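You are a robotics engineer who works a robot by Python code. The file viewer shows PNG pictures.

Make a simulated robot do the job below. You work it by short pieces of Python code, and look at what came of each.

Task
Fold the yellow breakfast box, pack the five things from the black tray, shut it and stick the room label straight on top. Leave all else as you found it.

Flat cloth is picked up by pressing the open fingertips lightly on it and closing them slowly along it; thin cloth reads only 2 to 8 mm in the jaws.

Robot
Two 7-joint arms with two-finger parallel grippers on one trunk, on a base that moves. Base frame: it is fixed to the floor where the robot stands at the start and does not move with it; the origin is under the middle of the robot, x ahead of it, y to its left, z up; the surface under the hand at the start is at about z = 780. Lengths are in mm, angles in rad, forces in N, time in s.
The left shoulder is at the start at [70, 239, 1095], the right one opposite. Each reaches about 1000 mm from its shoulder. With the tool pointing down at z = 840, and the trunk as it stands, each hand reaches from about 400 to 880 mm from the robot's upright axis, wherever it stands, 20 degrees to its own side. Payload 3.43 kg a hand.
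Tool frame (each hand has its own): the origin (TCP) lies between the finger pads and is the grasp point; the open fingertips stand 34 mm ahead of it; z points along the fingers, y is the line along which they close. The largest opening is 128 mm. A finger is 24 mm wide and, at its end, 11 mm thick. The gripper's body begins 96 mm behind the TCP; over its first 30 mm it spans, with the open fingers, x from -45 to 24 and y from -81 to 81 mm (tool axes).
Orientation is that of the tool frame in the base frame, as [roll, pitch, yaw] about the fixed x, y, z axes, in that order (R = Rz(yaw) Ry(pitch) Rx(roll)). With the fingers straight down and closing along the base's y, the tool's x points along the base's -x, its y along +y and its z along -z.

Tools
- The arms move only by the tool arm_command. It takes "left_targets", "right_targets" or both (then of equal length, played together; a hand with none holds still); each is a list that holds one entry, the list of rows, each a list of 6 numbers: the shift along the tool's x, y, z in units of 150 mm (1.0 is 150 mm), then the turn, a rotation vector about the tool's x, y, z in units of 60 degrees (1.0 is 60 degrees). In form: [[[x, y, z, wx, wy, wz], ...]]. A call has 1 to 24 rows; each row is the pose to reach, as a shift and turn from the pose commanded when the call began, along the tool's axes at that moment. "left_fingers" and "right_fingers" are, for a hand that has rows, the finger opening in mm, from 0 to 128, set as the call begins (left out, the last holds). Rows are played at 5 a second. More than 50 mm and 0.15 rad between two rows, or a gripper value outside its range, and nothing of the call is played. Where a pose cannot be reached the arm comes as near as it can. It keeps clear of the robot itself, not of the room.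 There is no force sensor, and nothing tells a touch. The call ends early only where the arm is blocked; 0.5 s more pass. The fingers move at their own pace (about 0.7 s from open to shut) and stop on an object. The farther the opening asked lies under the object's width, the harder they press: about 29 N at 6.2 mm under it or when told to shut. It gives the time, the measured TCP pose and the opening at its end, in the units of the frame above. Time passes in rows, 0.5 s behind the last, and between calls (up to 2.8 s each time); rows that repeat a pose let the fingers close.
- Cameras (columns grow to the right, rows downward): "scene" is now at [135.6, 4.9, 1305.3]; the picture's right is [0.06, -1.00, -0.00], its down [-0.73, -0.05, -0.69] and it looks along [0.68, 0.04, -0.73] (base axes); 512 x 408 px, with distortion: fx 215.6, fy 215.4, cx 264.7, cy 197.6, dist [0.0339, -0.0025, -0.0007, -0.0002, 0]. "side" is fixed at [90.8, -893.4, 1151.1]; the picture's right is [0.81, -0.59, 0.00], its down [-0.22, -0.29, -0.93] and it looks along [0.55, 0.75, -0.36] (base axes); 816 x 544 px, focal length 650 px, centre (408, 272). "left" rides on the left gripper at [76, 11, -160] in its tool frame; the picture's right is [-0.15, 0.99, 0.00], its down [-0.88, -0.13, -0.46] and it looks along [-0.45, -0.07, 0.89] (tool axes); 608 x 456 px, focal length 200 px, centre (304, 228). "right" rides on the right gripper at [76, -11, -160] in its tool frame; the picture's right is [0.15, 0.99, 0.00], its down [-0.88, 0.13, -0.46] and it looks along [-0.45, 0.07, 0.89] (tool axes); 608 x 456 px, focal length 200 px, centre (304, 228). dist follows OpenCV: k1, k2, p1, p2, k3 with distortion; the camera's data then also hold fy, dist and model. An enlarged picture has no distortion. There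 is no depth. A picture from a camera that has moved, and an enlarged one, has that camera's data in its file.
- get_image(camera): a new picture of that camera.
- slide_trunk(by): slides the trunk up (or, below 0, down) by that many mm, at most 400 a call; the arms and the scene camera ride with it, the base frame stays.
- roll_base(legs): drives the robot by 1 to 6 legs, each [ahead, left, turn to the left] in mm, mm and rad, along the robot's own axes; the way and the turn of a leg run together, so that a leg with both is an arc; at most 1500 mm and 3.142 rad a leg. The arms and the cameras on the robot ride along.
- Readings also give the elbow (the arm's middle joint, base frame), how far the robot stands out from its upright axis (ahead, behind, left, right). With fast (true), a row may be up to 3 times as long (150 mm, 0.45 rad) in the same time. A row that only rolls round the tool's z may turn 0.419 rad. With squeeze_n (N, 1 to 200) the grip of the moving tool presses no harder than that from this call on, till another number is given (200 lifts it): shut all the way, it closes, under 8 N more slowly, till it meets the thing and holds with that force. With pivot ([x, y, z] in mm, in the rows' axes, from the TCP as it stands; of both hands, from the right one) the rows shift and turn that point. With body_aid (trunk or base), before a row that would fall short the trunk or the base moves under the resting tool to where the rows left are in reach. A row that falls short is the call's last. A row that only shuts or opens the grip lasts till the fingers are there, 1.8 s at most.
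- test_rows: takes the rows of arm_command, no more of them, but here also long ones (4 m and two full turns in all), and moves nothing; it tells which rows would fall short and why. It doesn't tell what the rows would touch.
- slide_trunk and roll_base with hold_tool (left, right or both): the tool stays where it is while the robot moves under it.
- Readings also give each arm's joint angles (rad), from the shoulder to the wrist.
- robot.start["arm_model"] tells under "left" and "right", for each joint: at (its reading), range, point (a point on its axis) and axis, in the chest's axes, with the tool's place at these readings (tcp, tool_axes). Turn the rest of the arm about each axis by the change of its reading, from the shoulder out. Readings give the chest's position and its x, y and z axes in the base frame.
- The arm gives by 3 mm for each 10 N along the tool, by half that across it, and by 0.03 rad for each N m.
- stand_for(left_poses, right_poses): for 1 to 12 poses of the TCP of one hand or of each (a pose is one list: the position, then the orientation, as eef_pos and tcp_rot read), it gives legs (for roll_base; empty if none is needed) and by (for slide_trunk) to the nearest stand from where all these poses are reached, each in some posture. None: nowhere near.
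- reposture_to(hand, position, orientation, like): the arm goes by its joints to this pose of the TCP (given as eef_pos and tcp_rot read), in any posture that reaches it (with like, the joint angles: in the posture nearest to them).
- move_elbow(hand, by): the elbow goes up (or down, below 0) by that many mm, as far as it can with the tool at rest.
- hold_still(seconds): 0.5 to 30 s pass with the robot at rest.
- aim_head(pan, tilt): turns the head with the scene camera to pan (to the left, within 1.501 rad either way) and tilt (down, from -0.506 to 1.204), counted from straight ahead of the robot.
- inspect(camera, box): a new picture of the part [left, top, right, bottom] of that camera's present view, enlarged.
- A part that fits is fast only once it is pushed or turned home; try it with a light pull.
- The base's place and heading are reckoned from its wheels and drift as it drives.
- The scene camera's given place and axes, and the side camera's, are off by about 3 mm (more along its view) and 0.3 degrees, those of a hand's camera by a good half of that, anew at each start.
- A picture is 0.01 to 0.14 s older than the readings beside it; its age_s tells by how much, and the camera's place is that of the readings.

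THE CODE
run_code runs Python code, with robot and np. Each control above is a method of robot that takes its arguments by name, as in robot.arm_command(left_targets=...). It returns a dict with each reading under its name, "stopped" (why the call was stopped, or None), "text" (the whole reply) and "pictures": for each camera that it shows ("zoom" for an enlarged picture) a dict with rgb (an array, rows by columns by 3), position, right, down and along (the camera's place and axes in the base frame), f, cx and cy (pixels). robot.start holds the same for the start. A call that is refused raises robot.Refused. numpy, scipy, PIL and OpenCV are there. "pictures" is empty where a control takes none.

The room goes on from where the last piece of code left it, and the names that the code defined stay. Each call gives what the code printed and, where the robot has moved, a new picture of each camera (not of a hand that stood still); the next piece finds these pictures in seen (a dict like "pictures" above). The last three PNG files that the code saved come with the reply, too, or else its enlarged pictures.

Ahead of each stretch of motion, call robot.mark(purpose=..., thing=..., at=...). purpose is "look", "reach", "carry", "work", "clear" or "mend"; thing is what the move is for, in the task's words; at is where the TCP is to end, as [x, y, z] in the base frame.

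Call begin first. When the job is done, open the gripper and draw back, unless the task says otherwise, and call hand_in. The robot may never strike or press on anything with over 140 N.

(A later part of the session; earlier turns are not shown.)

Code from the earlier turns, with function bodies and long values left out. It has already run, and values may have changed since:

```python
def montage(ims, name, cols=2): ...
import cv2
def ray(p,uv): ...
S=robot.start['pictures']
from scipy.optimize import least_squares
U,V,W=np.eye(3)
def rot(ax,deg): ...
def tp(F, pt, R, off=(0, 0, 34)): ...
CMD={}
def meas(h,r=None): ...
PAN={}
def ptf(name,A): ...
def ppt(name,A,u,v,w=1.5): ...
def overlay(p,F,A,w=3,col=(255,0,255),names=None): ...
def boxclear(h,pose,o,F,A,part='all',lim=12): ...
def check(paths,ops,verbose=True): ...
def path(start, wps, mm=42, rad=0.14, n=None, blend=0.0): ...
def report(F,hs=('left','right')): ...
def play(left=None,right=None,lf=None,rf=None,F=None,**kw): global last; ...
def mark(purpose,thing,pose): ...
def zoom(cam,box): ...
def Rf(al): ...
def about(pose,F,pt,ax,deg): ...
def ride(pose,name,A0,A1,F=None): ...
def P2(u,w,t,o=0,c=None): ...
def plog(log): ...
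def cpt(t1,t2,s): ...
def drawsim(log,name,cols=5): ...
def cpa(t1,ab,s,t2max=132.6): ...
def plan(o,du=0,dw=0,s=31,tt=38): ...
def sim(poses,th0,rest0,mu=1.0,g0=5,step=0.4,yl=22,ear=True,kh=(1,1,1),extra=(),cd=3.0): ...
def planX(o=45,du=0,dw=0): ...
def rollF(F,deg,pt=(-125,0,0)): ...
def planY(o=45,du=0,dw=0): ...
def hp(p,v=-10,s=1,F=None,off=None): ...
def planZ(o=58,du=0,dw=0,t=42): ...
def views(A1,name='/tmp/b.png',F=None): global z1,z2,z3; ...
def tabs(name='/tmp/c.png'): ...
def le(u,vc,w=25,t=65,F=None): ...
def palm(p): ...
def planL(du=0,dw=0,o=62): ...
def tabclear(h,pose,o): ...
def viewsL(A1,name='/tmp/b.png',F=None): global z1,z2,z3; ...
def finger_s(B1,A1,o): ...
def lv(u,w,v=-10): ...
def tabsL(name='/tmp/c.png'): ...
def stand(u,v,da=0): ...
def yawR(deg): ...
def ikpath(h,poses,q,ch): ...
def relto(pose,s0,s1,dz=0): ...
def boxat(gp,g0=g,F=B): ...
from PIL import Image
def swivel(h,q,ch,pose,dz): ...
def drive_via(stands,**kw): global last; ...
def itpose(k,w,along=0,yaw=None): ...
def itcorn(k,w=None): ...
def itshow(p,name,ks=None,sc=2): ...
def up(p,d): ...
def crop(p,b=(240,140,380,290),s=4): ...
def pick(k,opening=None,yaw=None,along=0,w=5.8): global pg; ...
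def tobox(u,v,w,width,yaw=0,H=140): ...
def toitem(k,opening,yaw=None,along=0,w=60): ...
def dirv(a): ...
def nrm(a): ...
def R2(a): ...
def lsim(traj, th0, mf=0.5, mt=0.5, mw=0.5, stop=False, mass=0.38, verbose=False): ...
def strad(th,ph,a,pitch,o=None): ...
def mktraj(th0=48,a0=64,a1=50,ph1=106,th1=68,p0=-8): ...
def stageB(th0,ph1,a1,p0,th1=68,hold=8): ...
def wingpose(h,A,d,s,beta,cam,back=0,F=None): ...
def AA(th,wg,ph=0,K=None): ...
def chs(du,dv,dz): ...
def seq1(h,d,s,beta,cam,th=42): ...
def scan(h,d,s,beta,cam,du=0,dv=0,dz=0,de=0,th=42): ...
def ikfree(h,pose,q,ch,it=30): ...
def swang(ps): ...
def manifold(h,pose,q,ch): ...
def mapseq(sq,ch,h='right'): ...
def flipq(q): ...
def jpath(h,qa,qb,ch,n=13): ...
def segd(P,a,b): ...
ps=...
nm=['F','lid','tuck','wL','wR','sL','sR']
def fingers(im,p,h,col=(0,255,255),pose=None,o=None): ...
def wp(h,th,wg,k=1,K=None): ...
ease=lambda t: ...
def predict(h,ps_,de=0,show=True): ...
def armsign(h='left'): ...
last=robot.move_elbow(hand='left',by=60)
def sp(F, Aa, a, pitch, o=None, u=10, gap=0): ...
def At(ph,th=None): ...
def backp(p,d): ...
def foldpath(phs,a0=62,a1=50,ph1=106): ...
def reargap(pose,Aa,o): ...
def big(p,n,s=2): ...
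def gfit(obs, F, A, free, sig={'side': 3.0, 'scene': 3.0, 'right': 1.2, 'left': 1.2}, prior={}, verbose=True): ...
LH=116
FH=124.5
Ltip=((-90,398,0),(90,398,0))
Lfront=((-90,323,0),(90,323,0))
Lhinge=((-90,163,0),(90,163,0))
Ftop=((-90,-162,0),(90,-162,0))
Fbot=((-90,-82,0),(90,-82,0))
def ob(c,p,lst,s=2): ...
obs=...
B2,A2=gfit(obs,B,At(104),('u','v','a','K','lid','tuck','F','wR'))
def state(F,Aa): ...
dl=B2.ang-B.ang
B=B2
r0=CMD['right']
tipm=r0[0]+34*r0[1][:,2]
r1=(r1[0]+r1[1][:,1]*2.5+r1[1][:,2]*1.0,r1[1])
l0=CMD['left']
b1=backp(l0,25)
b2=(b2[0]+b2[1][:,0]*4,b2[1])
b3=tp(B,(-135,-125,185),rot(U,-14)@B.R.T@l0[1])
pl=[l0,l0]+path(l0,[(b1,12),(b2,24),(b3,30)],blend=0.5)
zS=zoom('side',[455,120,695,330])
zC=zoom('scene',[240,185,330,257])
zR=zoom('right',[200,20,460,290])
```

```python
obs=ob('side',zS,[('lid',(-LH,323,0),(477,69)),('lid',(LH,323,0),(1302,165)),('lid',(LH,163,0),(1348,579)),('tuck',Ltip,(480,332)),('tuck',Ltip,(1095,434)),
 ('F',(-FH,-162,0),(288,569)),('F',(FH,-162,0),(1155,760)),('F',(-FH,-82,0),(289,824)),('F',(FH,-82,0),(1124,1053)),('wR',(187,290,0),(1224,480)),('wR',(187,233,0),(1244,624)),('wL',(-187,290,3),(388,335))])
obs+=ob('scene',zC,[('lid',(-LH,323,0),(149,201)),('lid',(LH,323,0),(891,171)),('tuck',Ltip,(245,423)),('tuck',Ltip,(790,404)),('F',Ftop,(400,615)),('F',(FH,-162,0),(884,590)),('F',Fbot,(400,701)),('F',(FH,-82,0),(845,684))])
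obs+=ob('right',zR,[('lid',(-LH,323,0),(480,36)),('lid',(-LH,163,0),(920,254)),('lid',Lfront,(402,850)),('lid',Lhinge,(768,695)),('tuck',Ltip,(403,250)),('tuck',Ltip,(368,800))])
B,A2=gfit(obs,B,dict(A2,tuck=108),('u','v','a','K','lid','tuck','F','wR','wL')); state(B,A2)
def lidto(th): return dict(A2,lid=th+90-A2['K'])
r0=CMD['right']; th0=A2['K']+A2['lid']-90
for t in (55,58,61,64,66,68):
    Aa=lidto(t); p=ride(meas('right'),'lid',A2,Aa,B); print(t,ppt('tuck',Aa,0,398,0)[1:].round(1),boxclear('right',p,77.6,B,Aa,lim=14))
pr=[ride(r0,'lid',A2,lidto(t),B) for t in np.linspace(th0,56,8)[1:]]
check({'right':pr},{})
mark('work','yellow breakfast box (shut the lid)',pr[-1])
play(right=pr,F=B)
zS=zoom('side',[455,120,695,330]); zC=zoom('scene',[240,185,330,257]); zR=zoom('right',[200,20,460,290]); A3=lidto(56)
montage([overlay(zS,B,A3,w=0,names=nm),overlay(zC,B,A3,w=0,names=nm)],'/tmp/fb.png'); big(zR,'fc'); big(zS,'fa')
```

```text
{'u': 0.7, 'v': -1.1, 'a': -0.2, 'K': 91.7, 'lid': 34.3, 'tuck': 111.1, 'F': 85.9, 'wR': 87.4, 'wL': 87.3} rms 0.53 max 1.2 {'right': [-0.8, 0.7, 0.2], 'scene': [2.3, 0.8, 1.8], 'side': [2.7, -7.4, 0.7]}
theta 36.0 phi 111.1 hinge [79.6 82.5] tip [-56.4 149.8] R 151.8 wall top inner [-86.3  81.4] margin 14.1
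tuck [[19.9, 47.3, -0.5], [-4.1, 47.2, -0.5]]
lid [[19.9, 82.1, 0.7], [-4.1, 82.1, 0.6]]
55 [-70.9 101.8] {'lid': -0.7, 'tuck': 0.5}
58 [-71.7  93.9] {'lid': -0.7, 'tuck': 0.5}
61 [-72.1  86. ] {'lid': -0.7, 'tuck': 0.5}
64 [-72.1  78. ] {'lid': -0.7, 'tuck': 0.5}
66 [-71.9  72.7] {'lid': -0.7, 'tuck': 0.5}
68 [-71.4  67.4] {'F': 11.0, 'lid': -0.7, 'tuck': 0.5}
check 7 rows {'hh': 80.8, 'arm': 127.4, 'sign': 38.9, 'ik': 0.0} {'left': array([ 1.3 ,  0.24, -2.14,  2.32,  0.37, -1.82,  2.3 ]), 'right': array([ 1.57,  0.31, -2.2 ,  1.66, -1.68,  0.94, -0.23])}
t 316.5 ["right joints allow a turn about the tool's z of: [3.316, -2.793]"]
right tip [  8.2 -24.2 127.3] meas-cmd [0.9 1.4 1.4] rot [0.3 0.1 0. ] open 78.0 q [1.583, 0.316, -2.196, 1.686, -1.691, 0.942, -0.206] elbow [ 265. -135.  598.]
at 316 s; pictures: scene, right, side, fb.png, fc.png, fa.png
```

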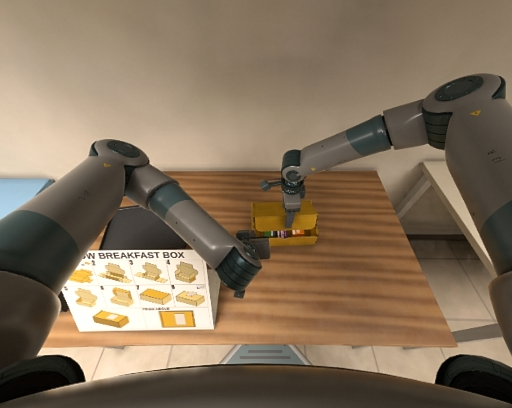

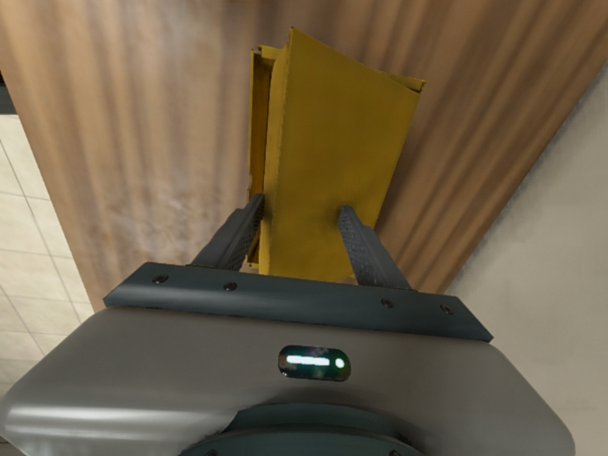

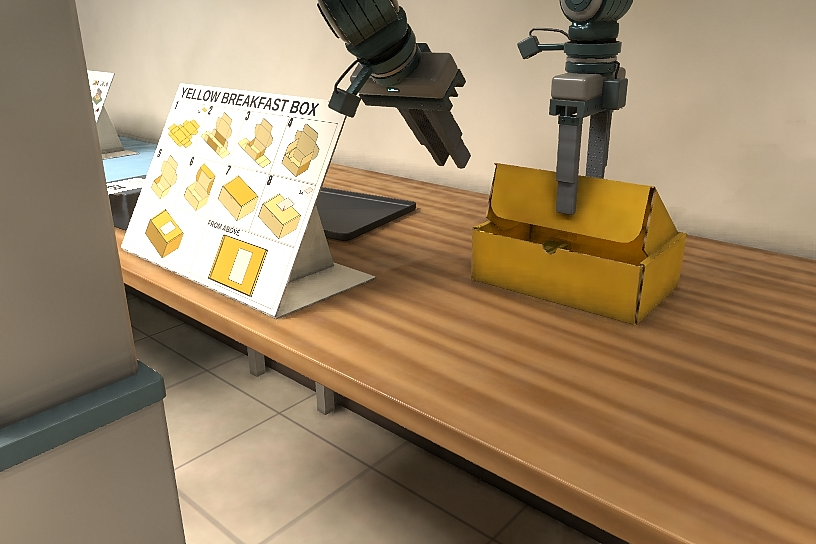

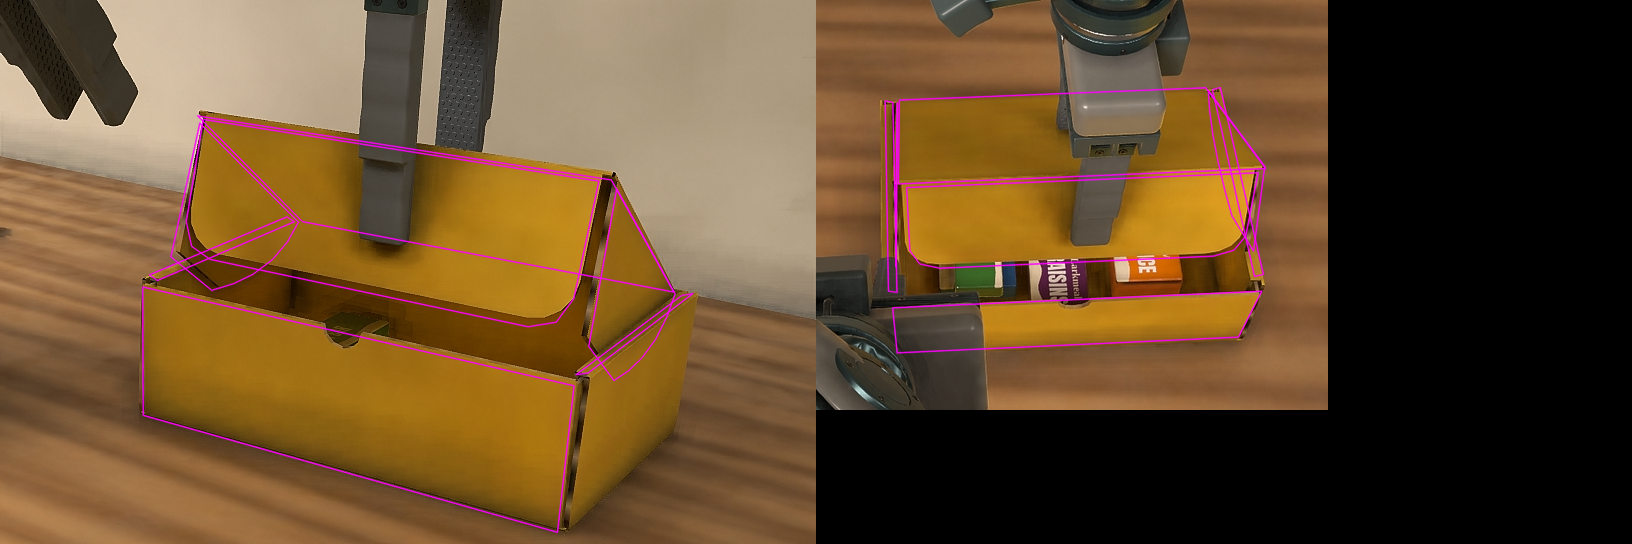

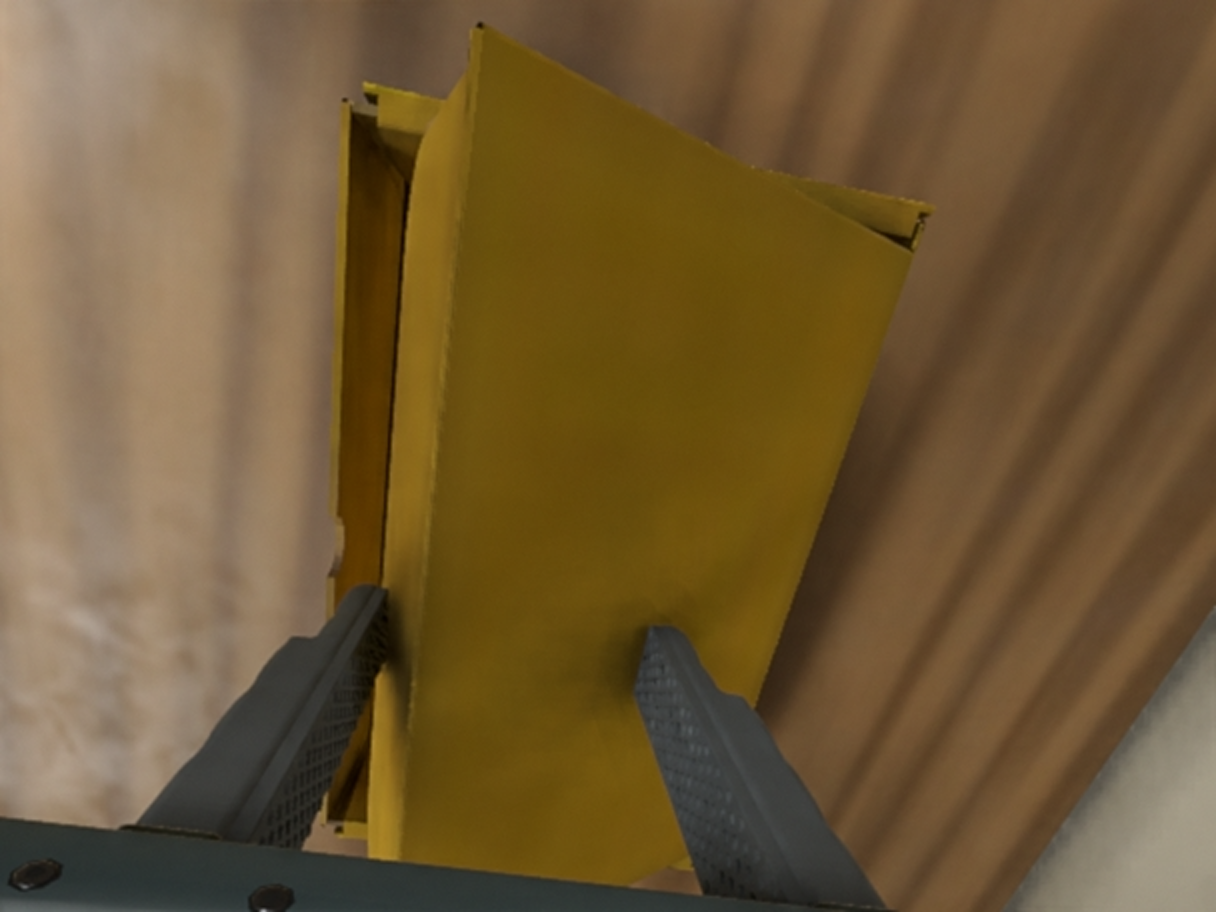

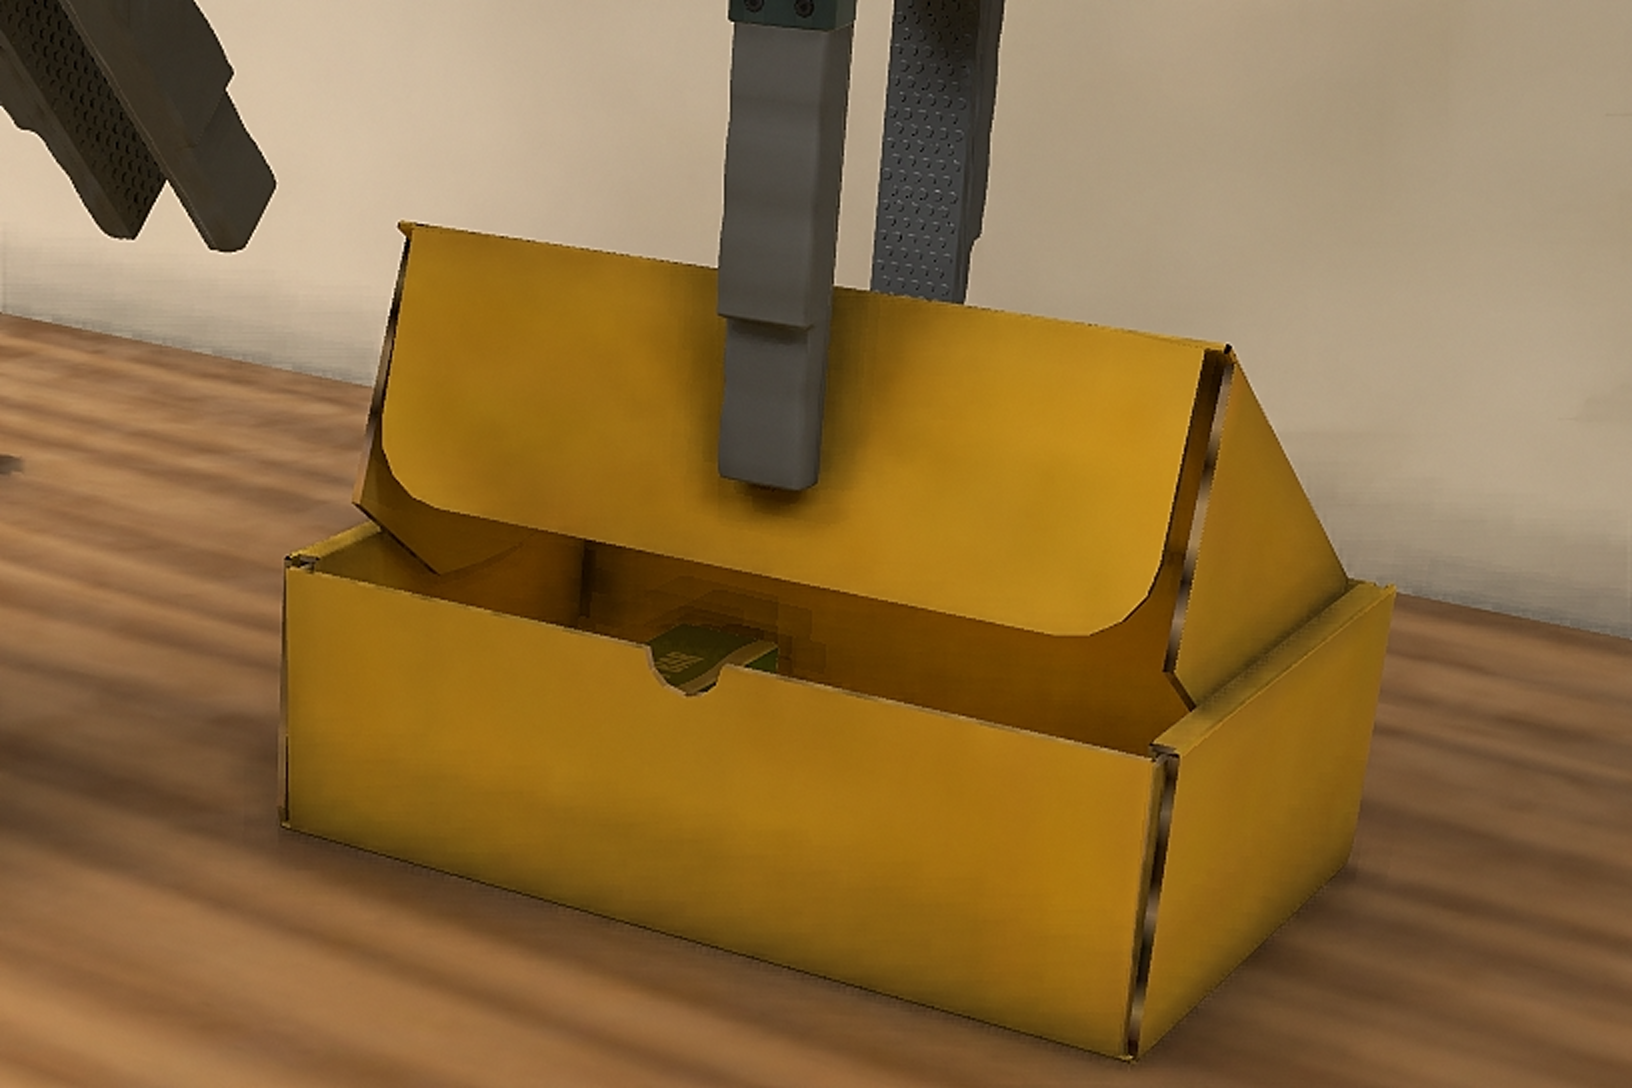

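```python
pr=[ride(r0,'lid',A2,lidto(t),B) for t in np.linspace(56,70,6)[1:]]
print(boxclear('right',ride(meas('right'),'lid',lidto(56),lidto(70),B),78,B,lidto(70),lim=14))
play(right=pr,F=B)
zS=zoom('side',[455,120,695,330]); zC=zoom('scene',[240,185,330,257]); zR=zoom('right',[200,20,460,290]); A3=lidto(69)
montage([overlay(zS,B,A3,w=0,names=nm),overlay(zC,B,A3,w=0,names=nm)],'/tmp/fb.png'); big(zR,'fc',1)
```

```text
{'F': 8.1, 'lid': 0.7, 'tuck': -1.1}
t 318.1 ["right joints allow a turn about the tool's z of: [3.84, -3.491]"]
right tip [  7.2 -31.6 100.9] meas-cmd [0.  1.4 1.7] rot [ 0.2  0.2 -0.1] open 78.1 q [1.477, 0.356, -2.189, 1.852, -2.222, 1.009, 0.185] elbow [ 282. -145.  554.]
at 318 s; pictures: scene, right, side, fb.png, fc.png
```

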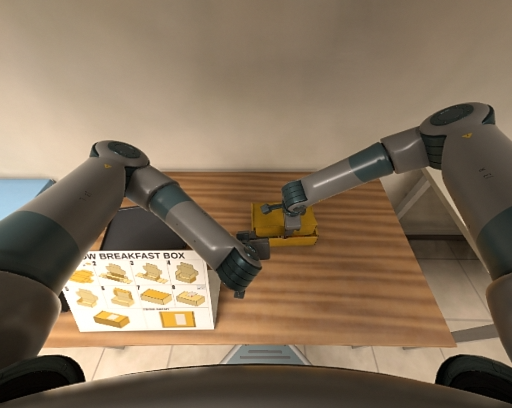

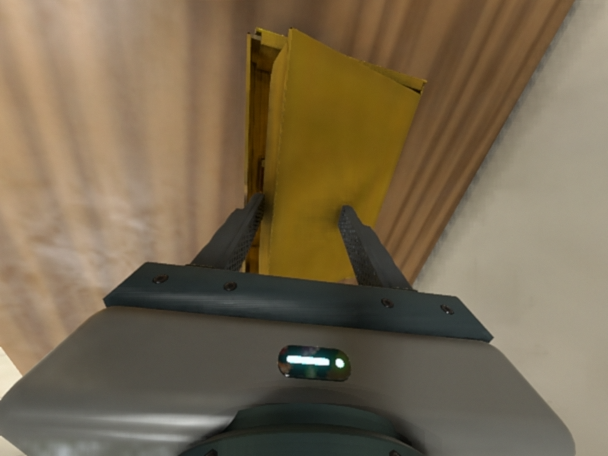

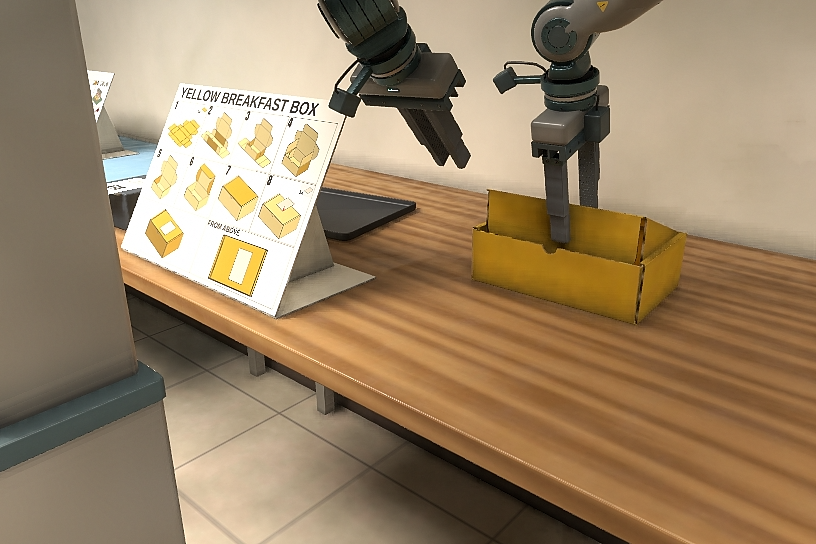

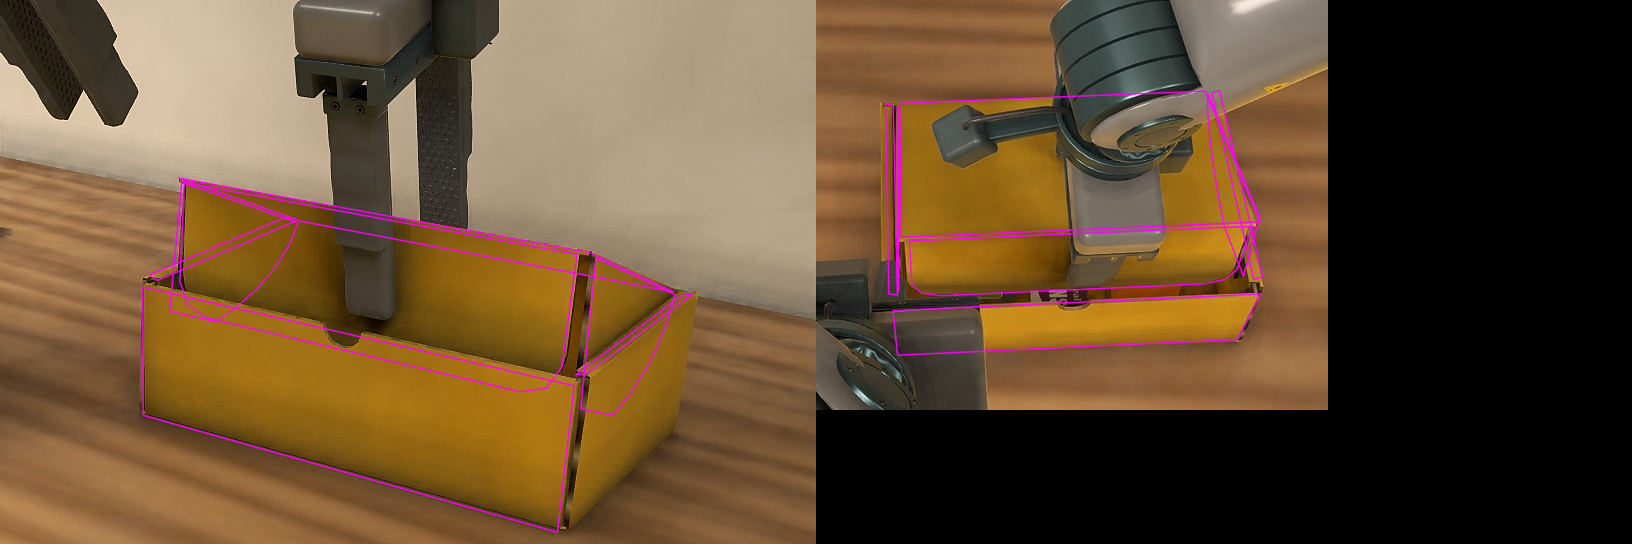

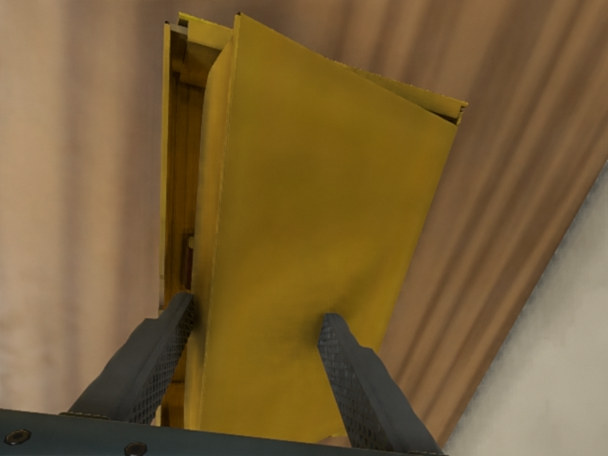

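```python
O2=95
def presspose(th,pitch,s=82,extra=0,u=7.2,o=O2):
    Aa=lidto(th); P=ppt('lid',Aa,u,163+s,0)+np.array([0,-1.0,-extra]); R=rot(U,pitch)@yawR(-90)
    P=P+np.array([0,0,max(0,-11*np.sin(np.radians(pitch+90-th)))])
    return tp(B,P-R[:,1]*o/2,R)
P,R=meas('right'); Rb=B.R.T@R; print('pitch',np.degrees(np.arctan2(Rb[2,1],Rb[1,1])), B.inv(P+R@[0,39,34]), ppt('lid',lidto(69),7,245,0))
ths=[70,71.5,74,77,80,83,85.5]; pts=[15,13.5,11,8.3,5.6,2.8,0.6]; ex=[1.7,2,2.2,2.4,2.6,2.8,3]
pr=[presspose(t,p,extra=e) for t,p,e in zip(ths,pts,ex)]
print([B.inv(p[0]+p[1]@[0,-O2/2-11,34])[1:].round(1).tolist() for p in pr]); print([boxclear('right',p,O2,B,dict(lidto(t),tuck=f),lim=9) for p,t,f in zip(pr,ths,[101,100,99,98,96,95,94])])
print(B.inv(CMD['right'][0]).round(1),B.inv(pr[0][0]).round(1))
play(right=pr,rf=O2,F=B)
zS=zoom('side',[455,120,695,330]); zC=zoom('scene',[240,185,330,257]); zR=zoom('right',[200,20,460,290]); A3=dict(lidto(85),tuck=94)
montage([overlay(zS,B,A3,w=0,names=nm),overlay(zC,B,A3,w=0,names=nm)],'/tmp/fb.png'); big(zR,'fc',1)
```

```text
pitch 16.248655438331504 [  7.22   5.88 111.77] [  7.     3.59 113.25]
[[-100.3, 82.8], [-101.7, 83.2], [-103.9, 84.1], [-105.8, 84.7], [-107.4, 85.2], [-108.5, 86.0], [-109.0, 86.3]]
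[{'F': 3.3, 'lid': -1.1}, {'F': 4.0, 'lid': -0.8}, {'F': 5.7, 'lid': -0.7}, {'F': 7.2, 'lid': -1.2}, {'F': 8.5, 'lid': -1.3}, {'lid': -1.3}, {'lid': -0.9}]
[  7.3 -42.5 131.8] [  7.2 -52.6 130.8]
t 319.9 ["right joints allow a turn about the tool's z of: [3.316, -2.793]"]
right tip [  6.8 -50.1  89.4] meas-cmd [-0.2  0.1  2.5] rot [0.5 0.3 0.4] open 94.8 q [1.491, 0.328, -2.176, 1.689, -1.778, 0.949, -0.169] elbow [ 267. -140.  559.]
at 320 s; pictures: scene, right, side, fb.png, fc.png
```

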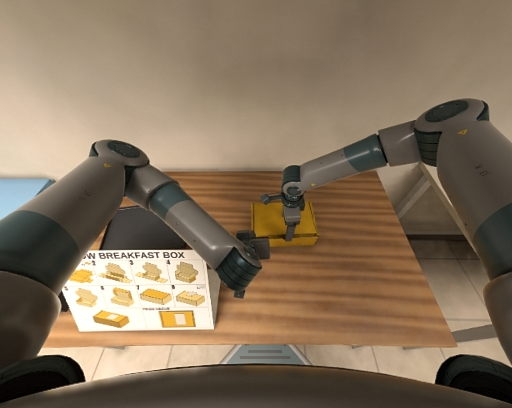

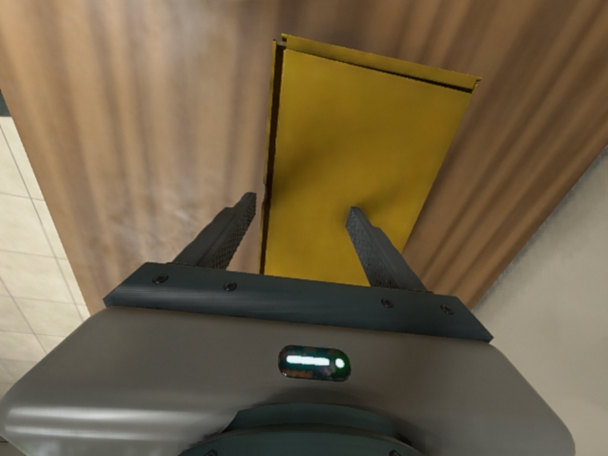

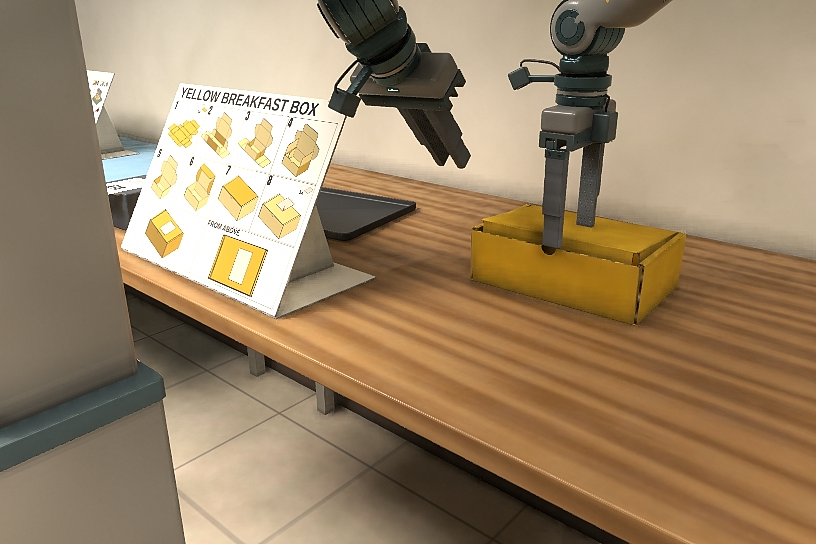

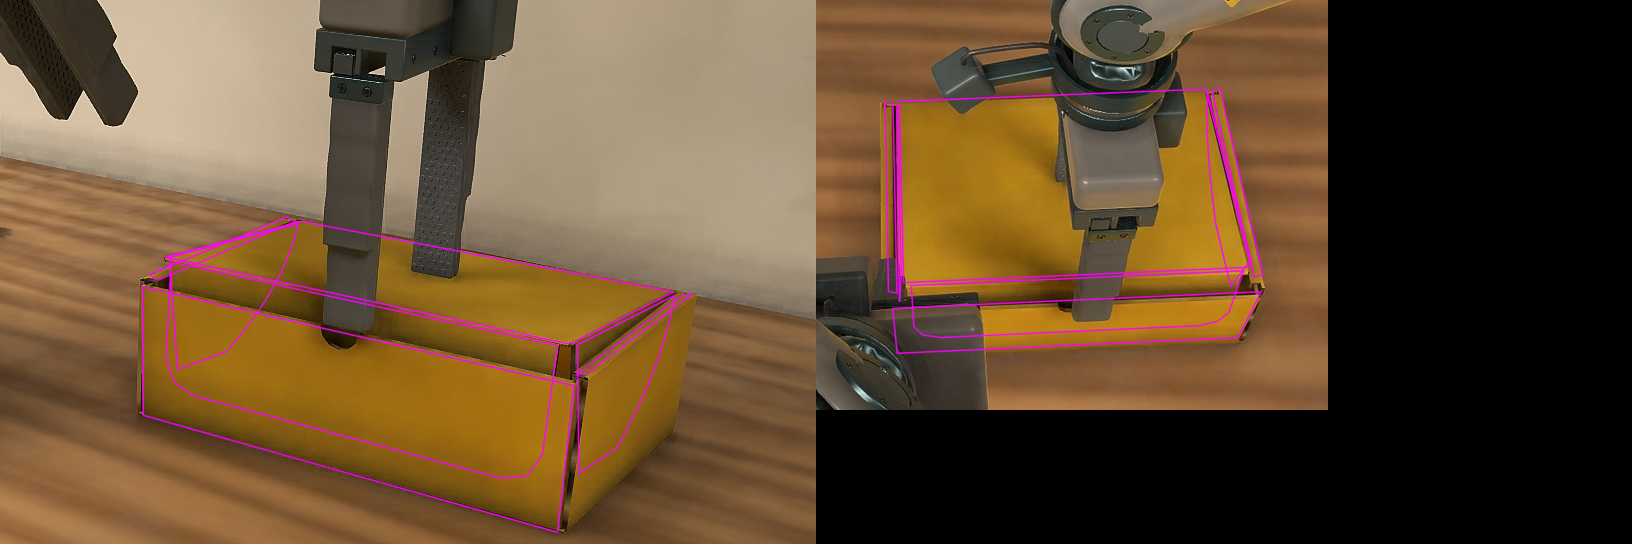

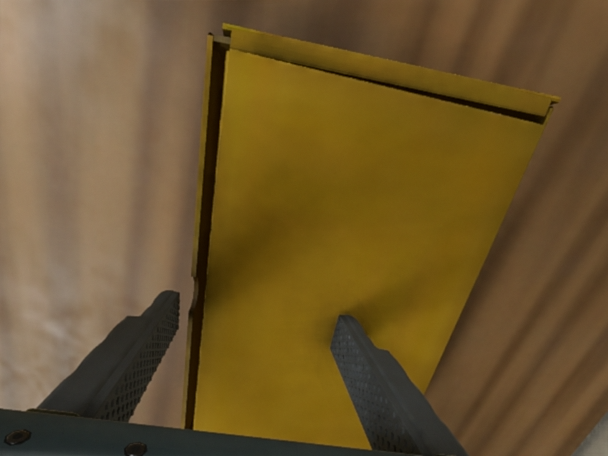

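```python
r0=CMD['right']; r1=(r0[0]+B.R@np.array([0,-0.5,-8.0]),r0[1])
play(right=path(r0,[r1],n=4),F=B)
zS=zoom('side',[455,170,695,330]); A3=dict(lidto(90),tuck=91)
big(zS,'fa'); montage([overlay(zS,B,A3,w=0,names=['lid','F'])],'/tmp/fb.png')
```

```text
t 321.1 ["right joints allow a turn about the tool's z of: [3.316, -2.793]"]
right tip [  7.6 -49.3  81.3] meas-cmd [0.5 1.4 2.4] rot [0.6 0.2 0.2] open 94.8 q [1.475, 0.325, -2.18, 1.676, -1.791, 0.942, -0.166] elbow [ 264. -140.  553.]
at 321 s; pictures: scene, right, side, fa.png, fb.png
```

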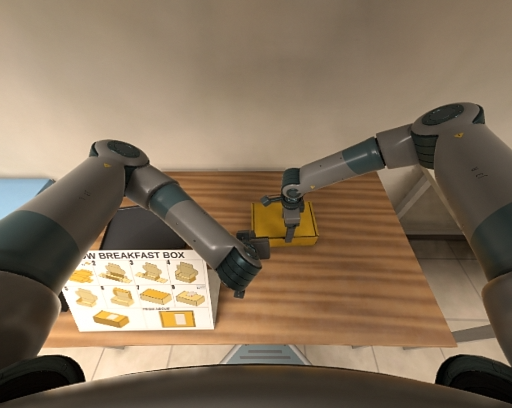

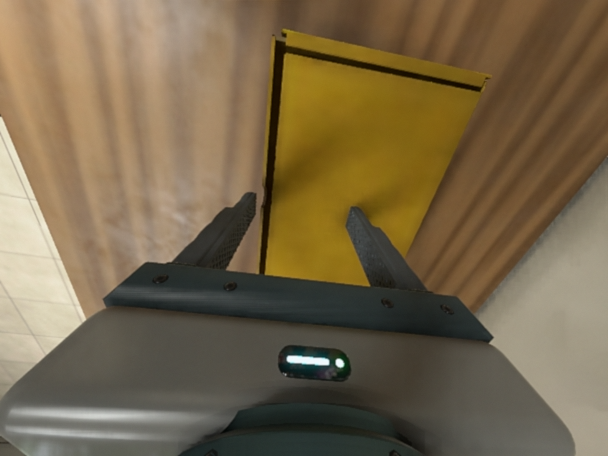

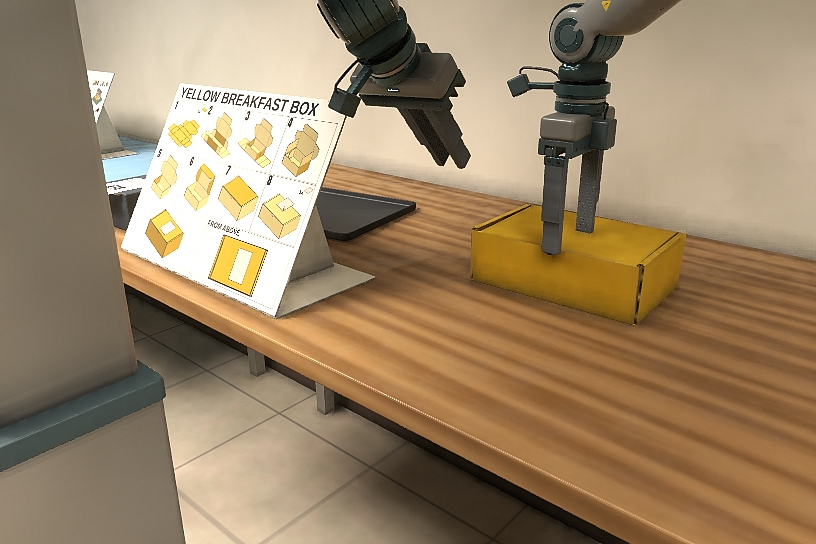

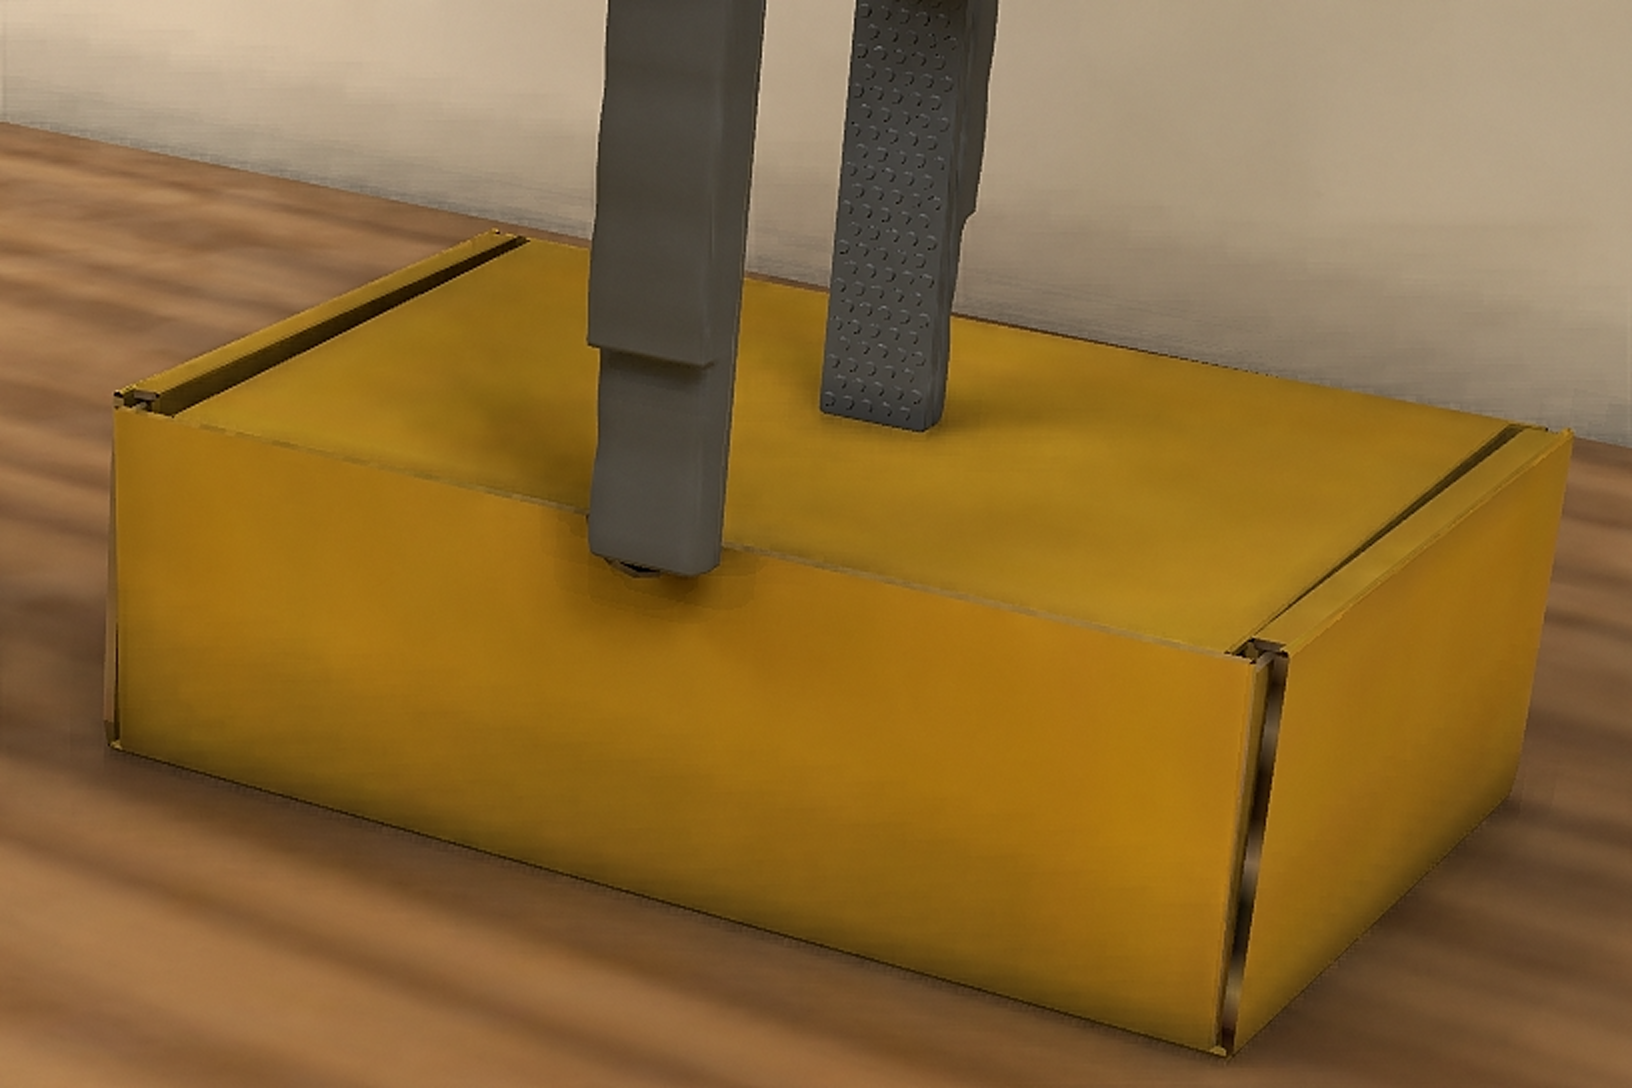

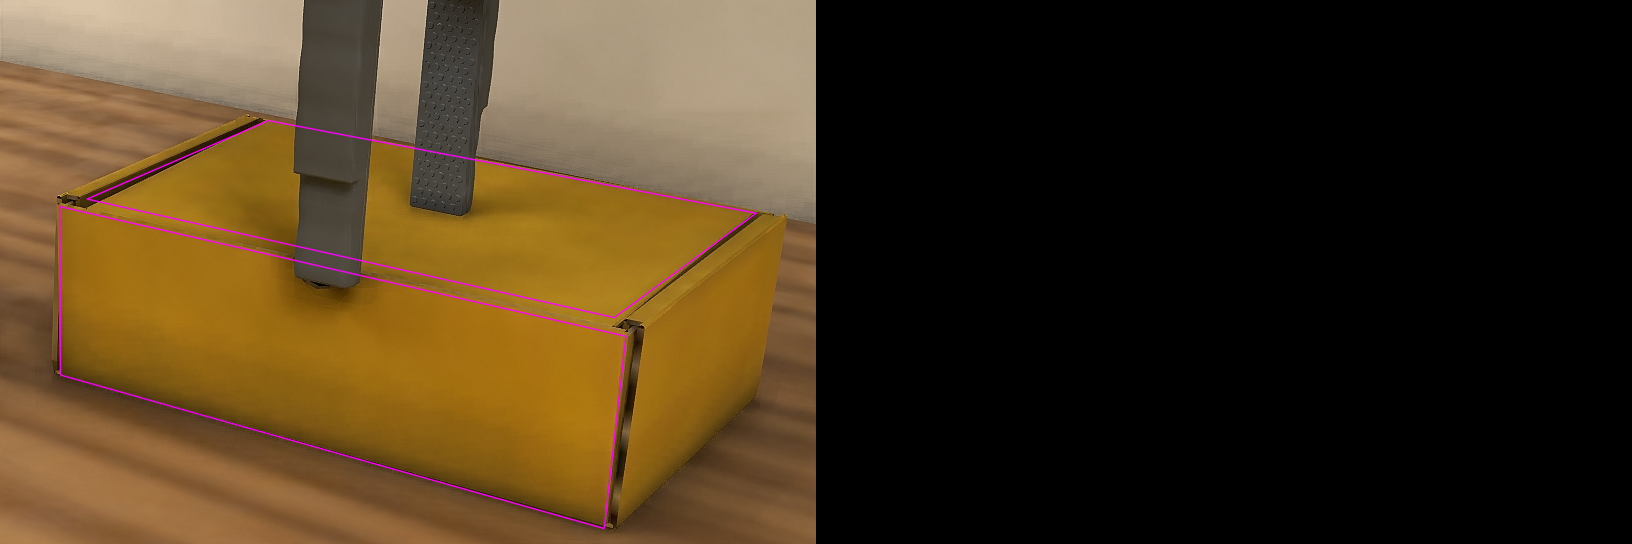

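```python
zg=zoom('side',[170,205,306,305]); zg2=zoom('side',[215,165,345,252]); zg3=zoom('side',[90,160,226,262])
big(zg,'fa'); montage([zg2['rgb'],zg3['rgb']],'/tmp/fb.png')
zg4=zoom('scene',[135,282,220,340]); big(zg4,'fc')
```

```text
at 321 s; pictures: fa.png, fb.png, fc.png
```

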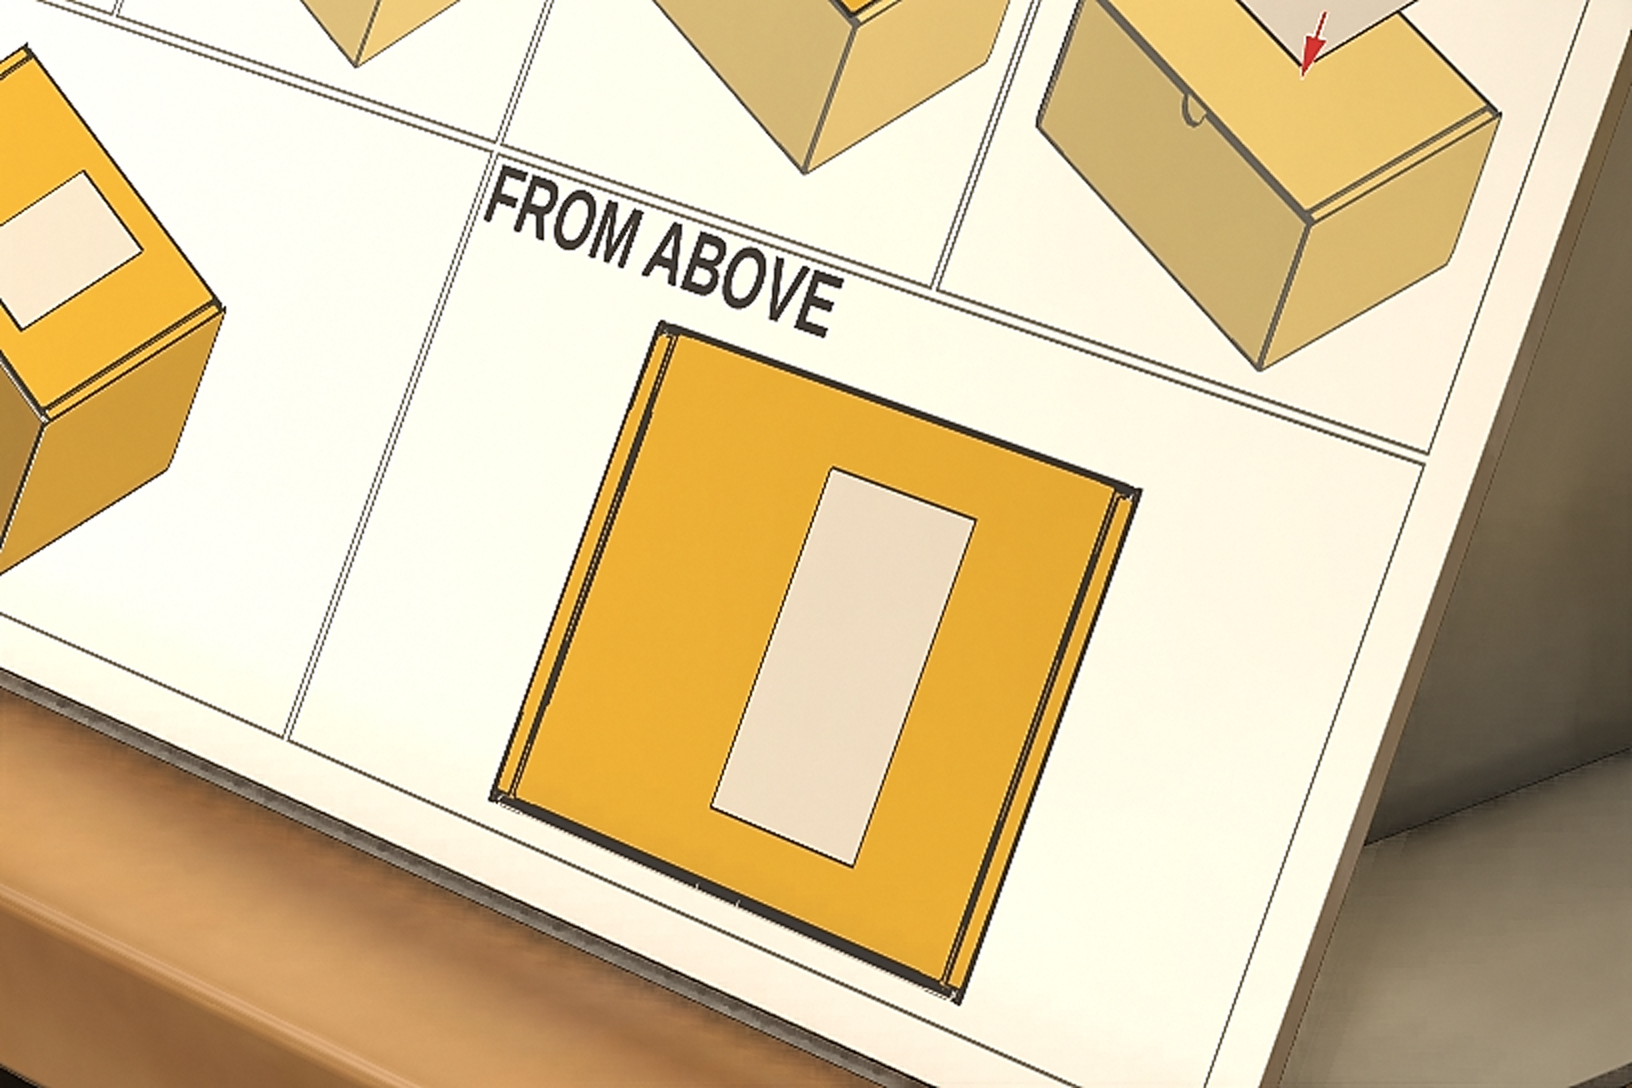

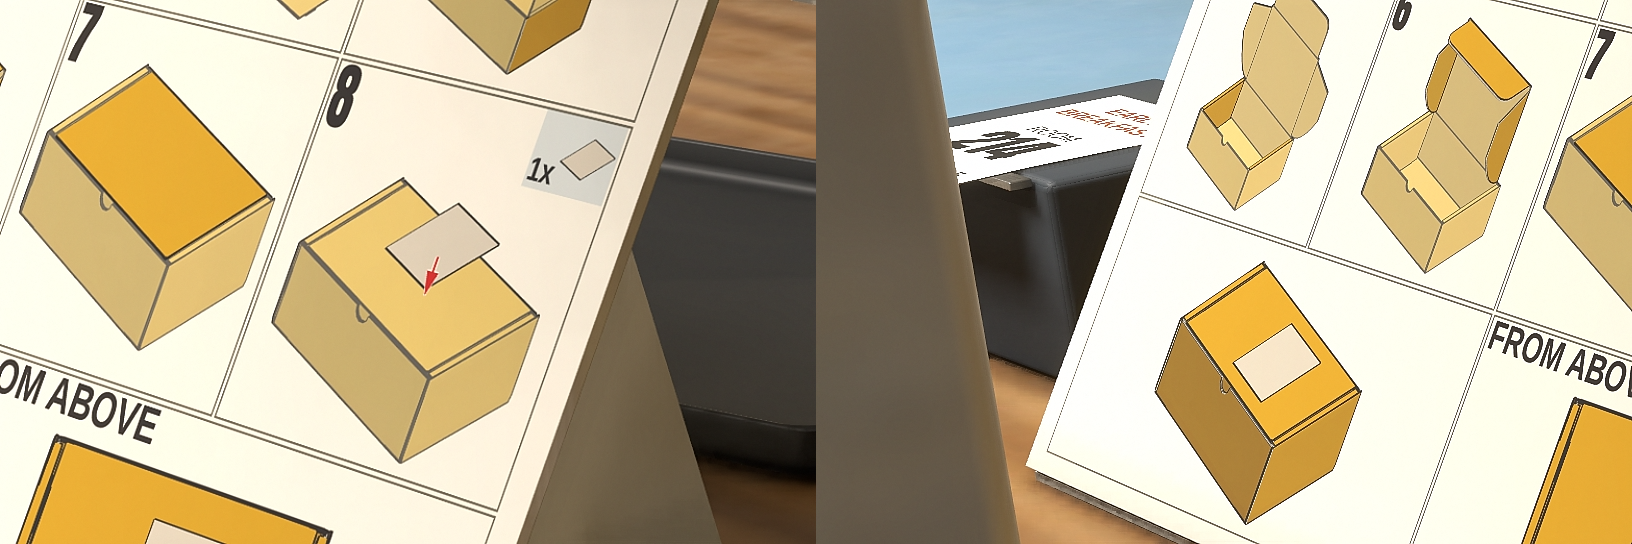

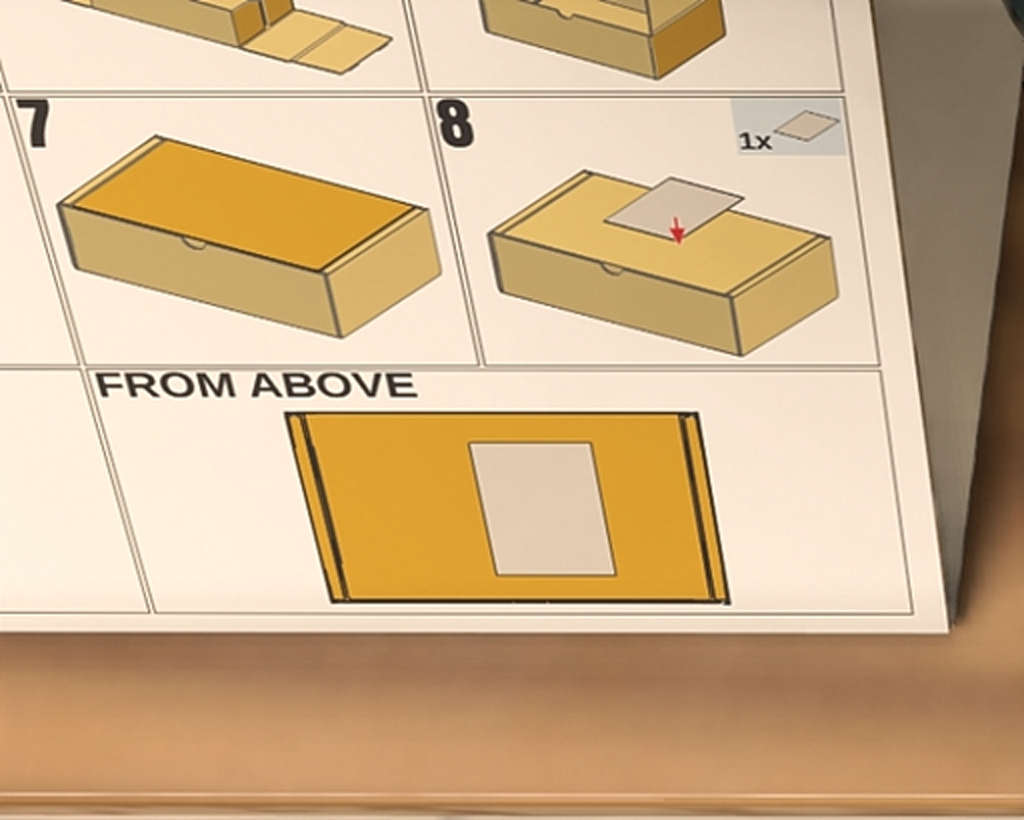

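```python
for bx,lb in (([(661,322),(1141,490),(961,1002),(491,800)],[(832,467),(976,520),(853,867),(710,807)]),([(285,411),(698,412),(731,604),(331,603)],[(469,442),(591,443),(616,576),(497,575)])):
    Hm=cv2.getPerspectiveTransform(np.float32(bx),np.float32([(-129,84),(129,84),(129,-84),(-129,-84)]))
    L=cv2.perspectiveTransform(np.float32([lb]),Hm)[0]; print(L.round(1).tolist(),L.mean(0).round(1))
sd=ps[1] if isinstance(ps,list) and isinstance(ps[1],dict) else None
print(type(ps),[k for k in S])
def cr(p,b,s): return cv2.resize(p['rgb'][b[1]:b[3],b[0]:b[2]],None,fx=s,fy=s,interpolation=cv2.INTER_CUBIC)
im=Image.open('/tmp/now_side.png').crop((70,160,170,240)).resize((1000,800),Image.BICUBIC); im.save('/tmp/fa.png')
for k in S: Image.fromarray(S[k]['rgb']).save(f'/tmp/S_{k}.png')
Image.fromarray(S['left']['rgb']).save('/tmp/fb.png'); Image.fromarray(S['scene']['rgb']).save('/tmp/fc.png')
```

```text
[[-18.399999618530273, 58.0], [58.599998474121094, 57.79999923706055], [58.29999923706055, -58.400001525878906], [-19.200000762939453, -58.29999923706055]] [19.8 -0.2]
[[-18.100000381469727, 58.0], [58.400001525878906, 57.400001525878906], [58.20000076293945, -59.099998474121094], [-18.100000381469727, -58.400001525878906]] [20.1 -0.5]
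<class 'numpy.ndarray'> ['scene', 'right', 'left', 'side']
at 321 s; pictures: S_side.png, fb.png, fc.png
```

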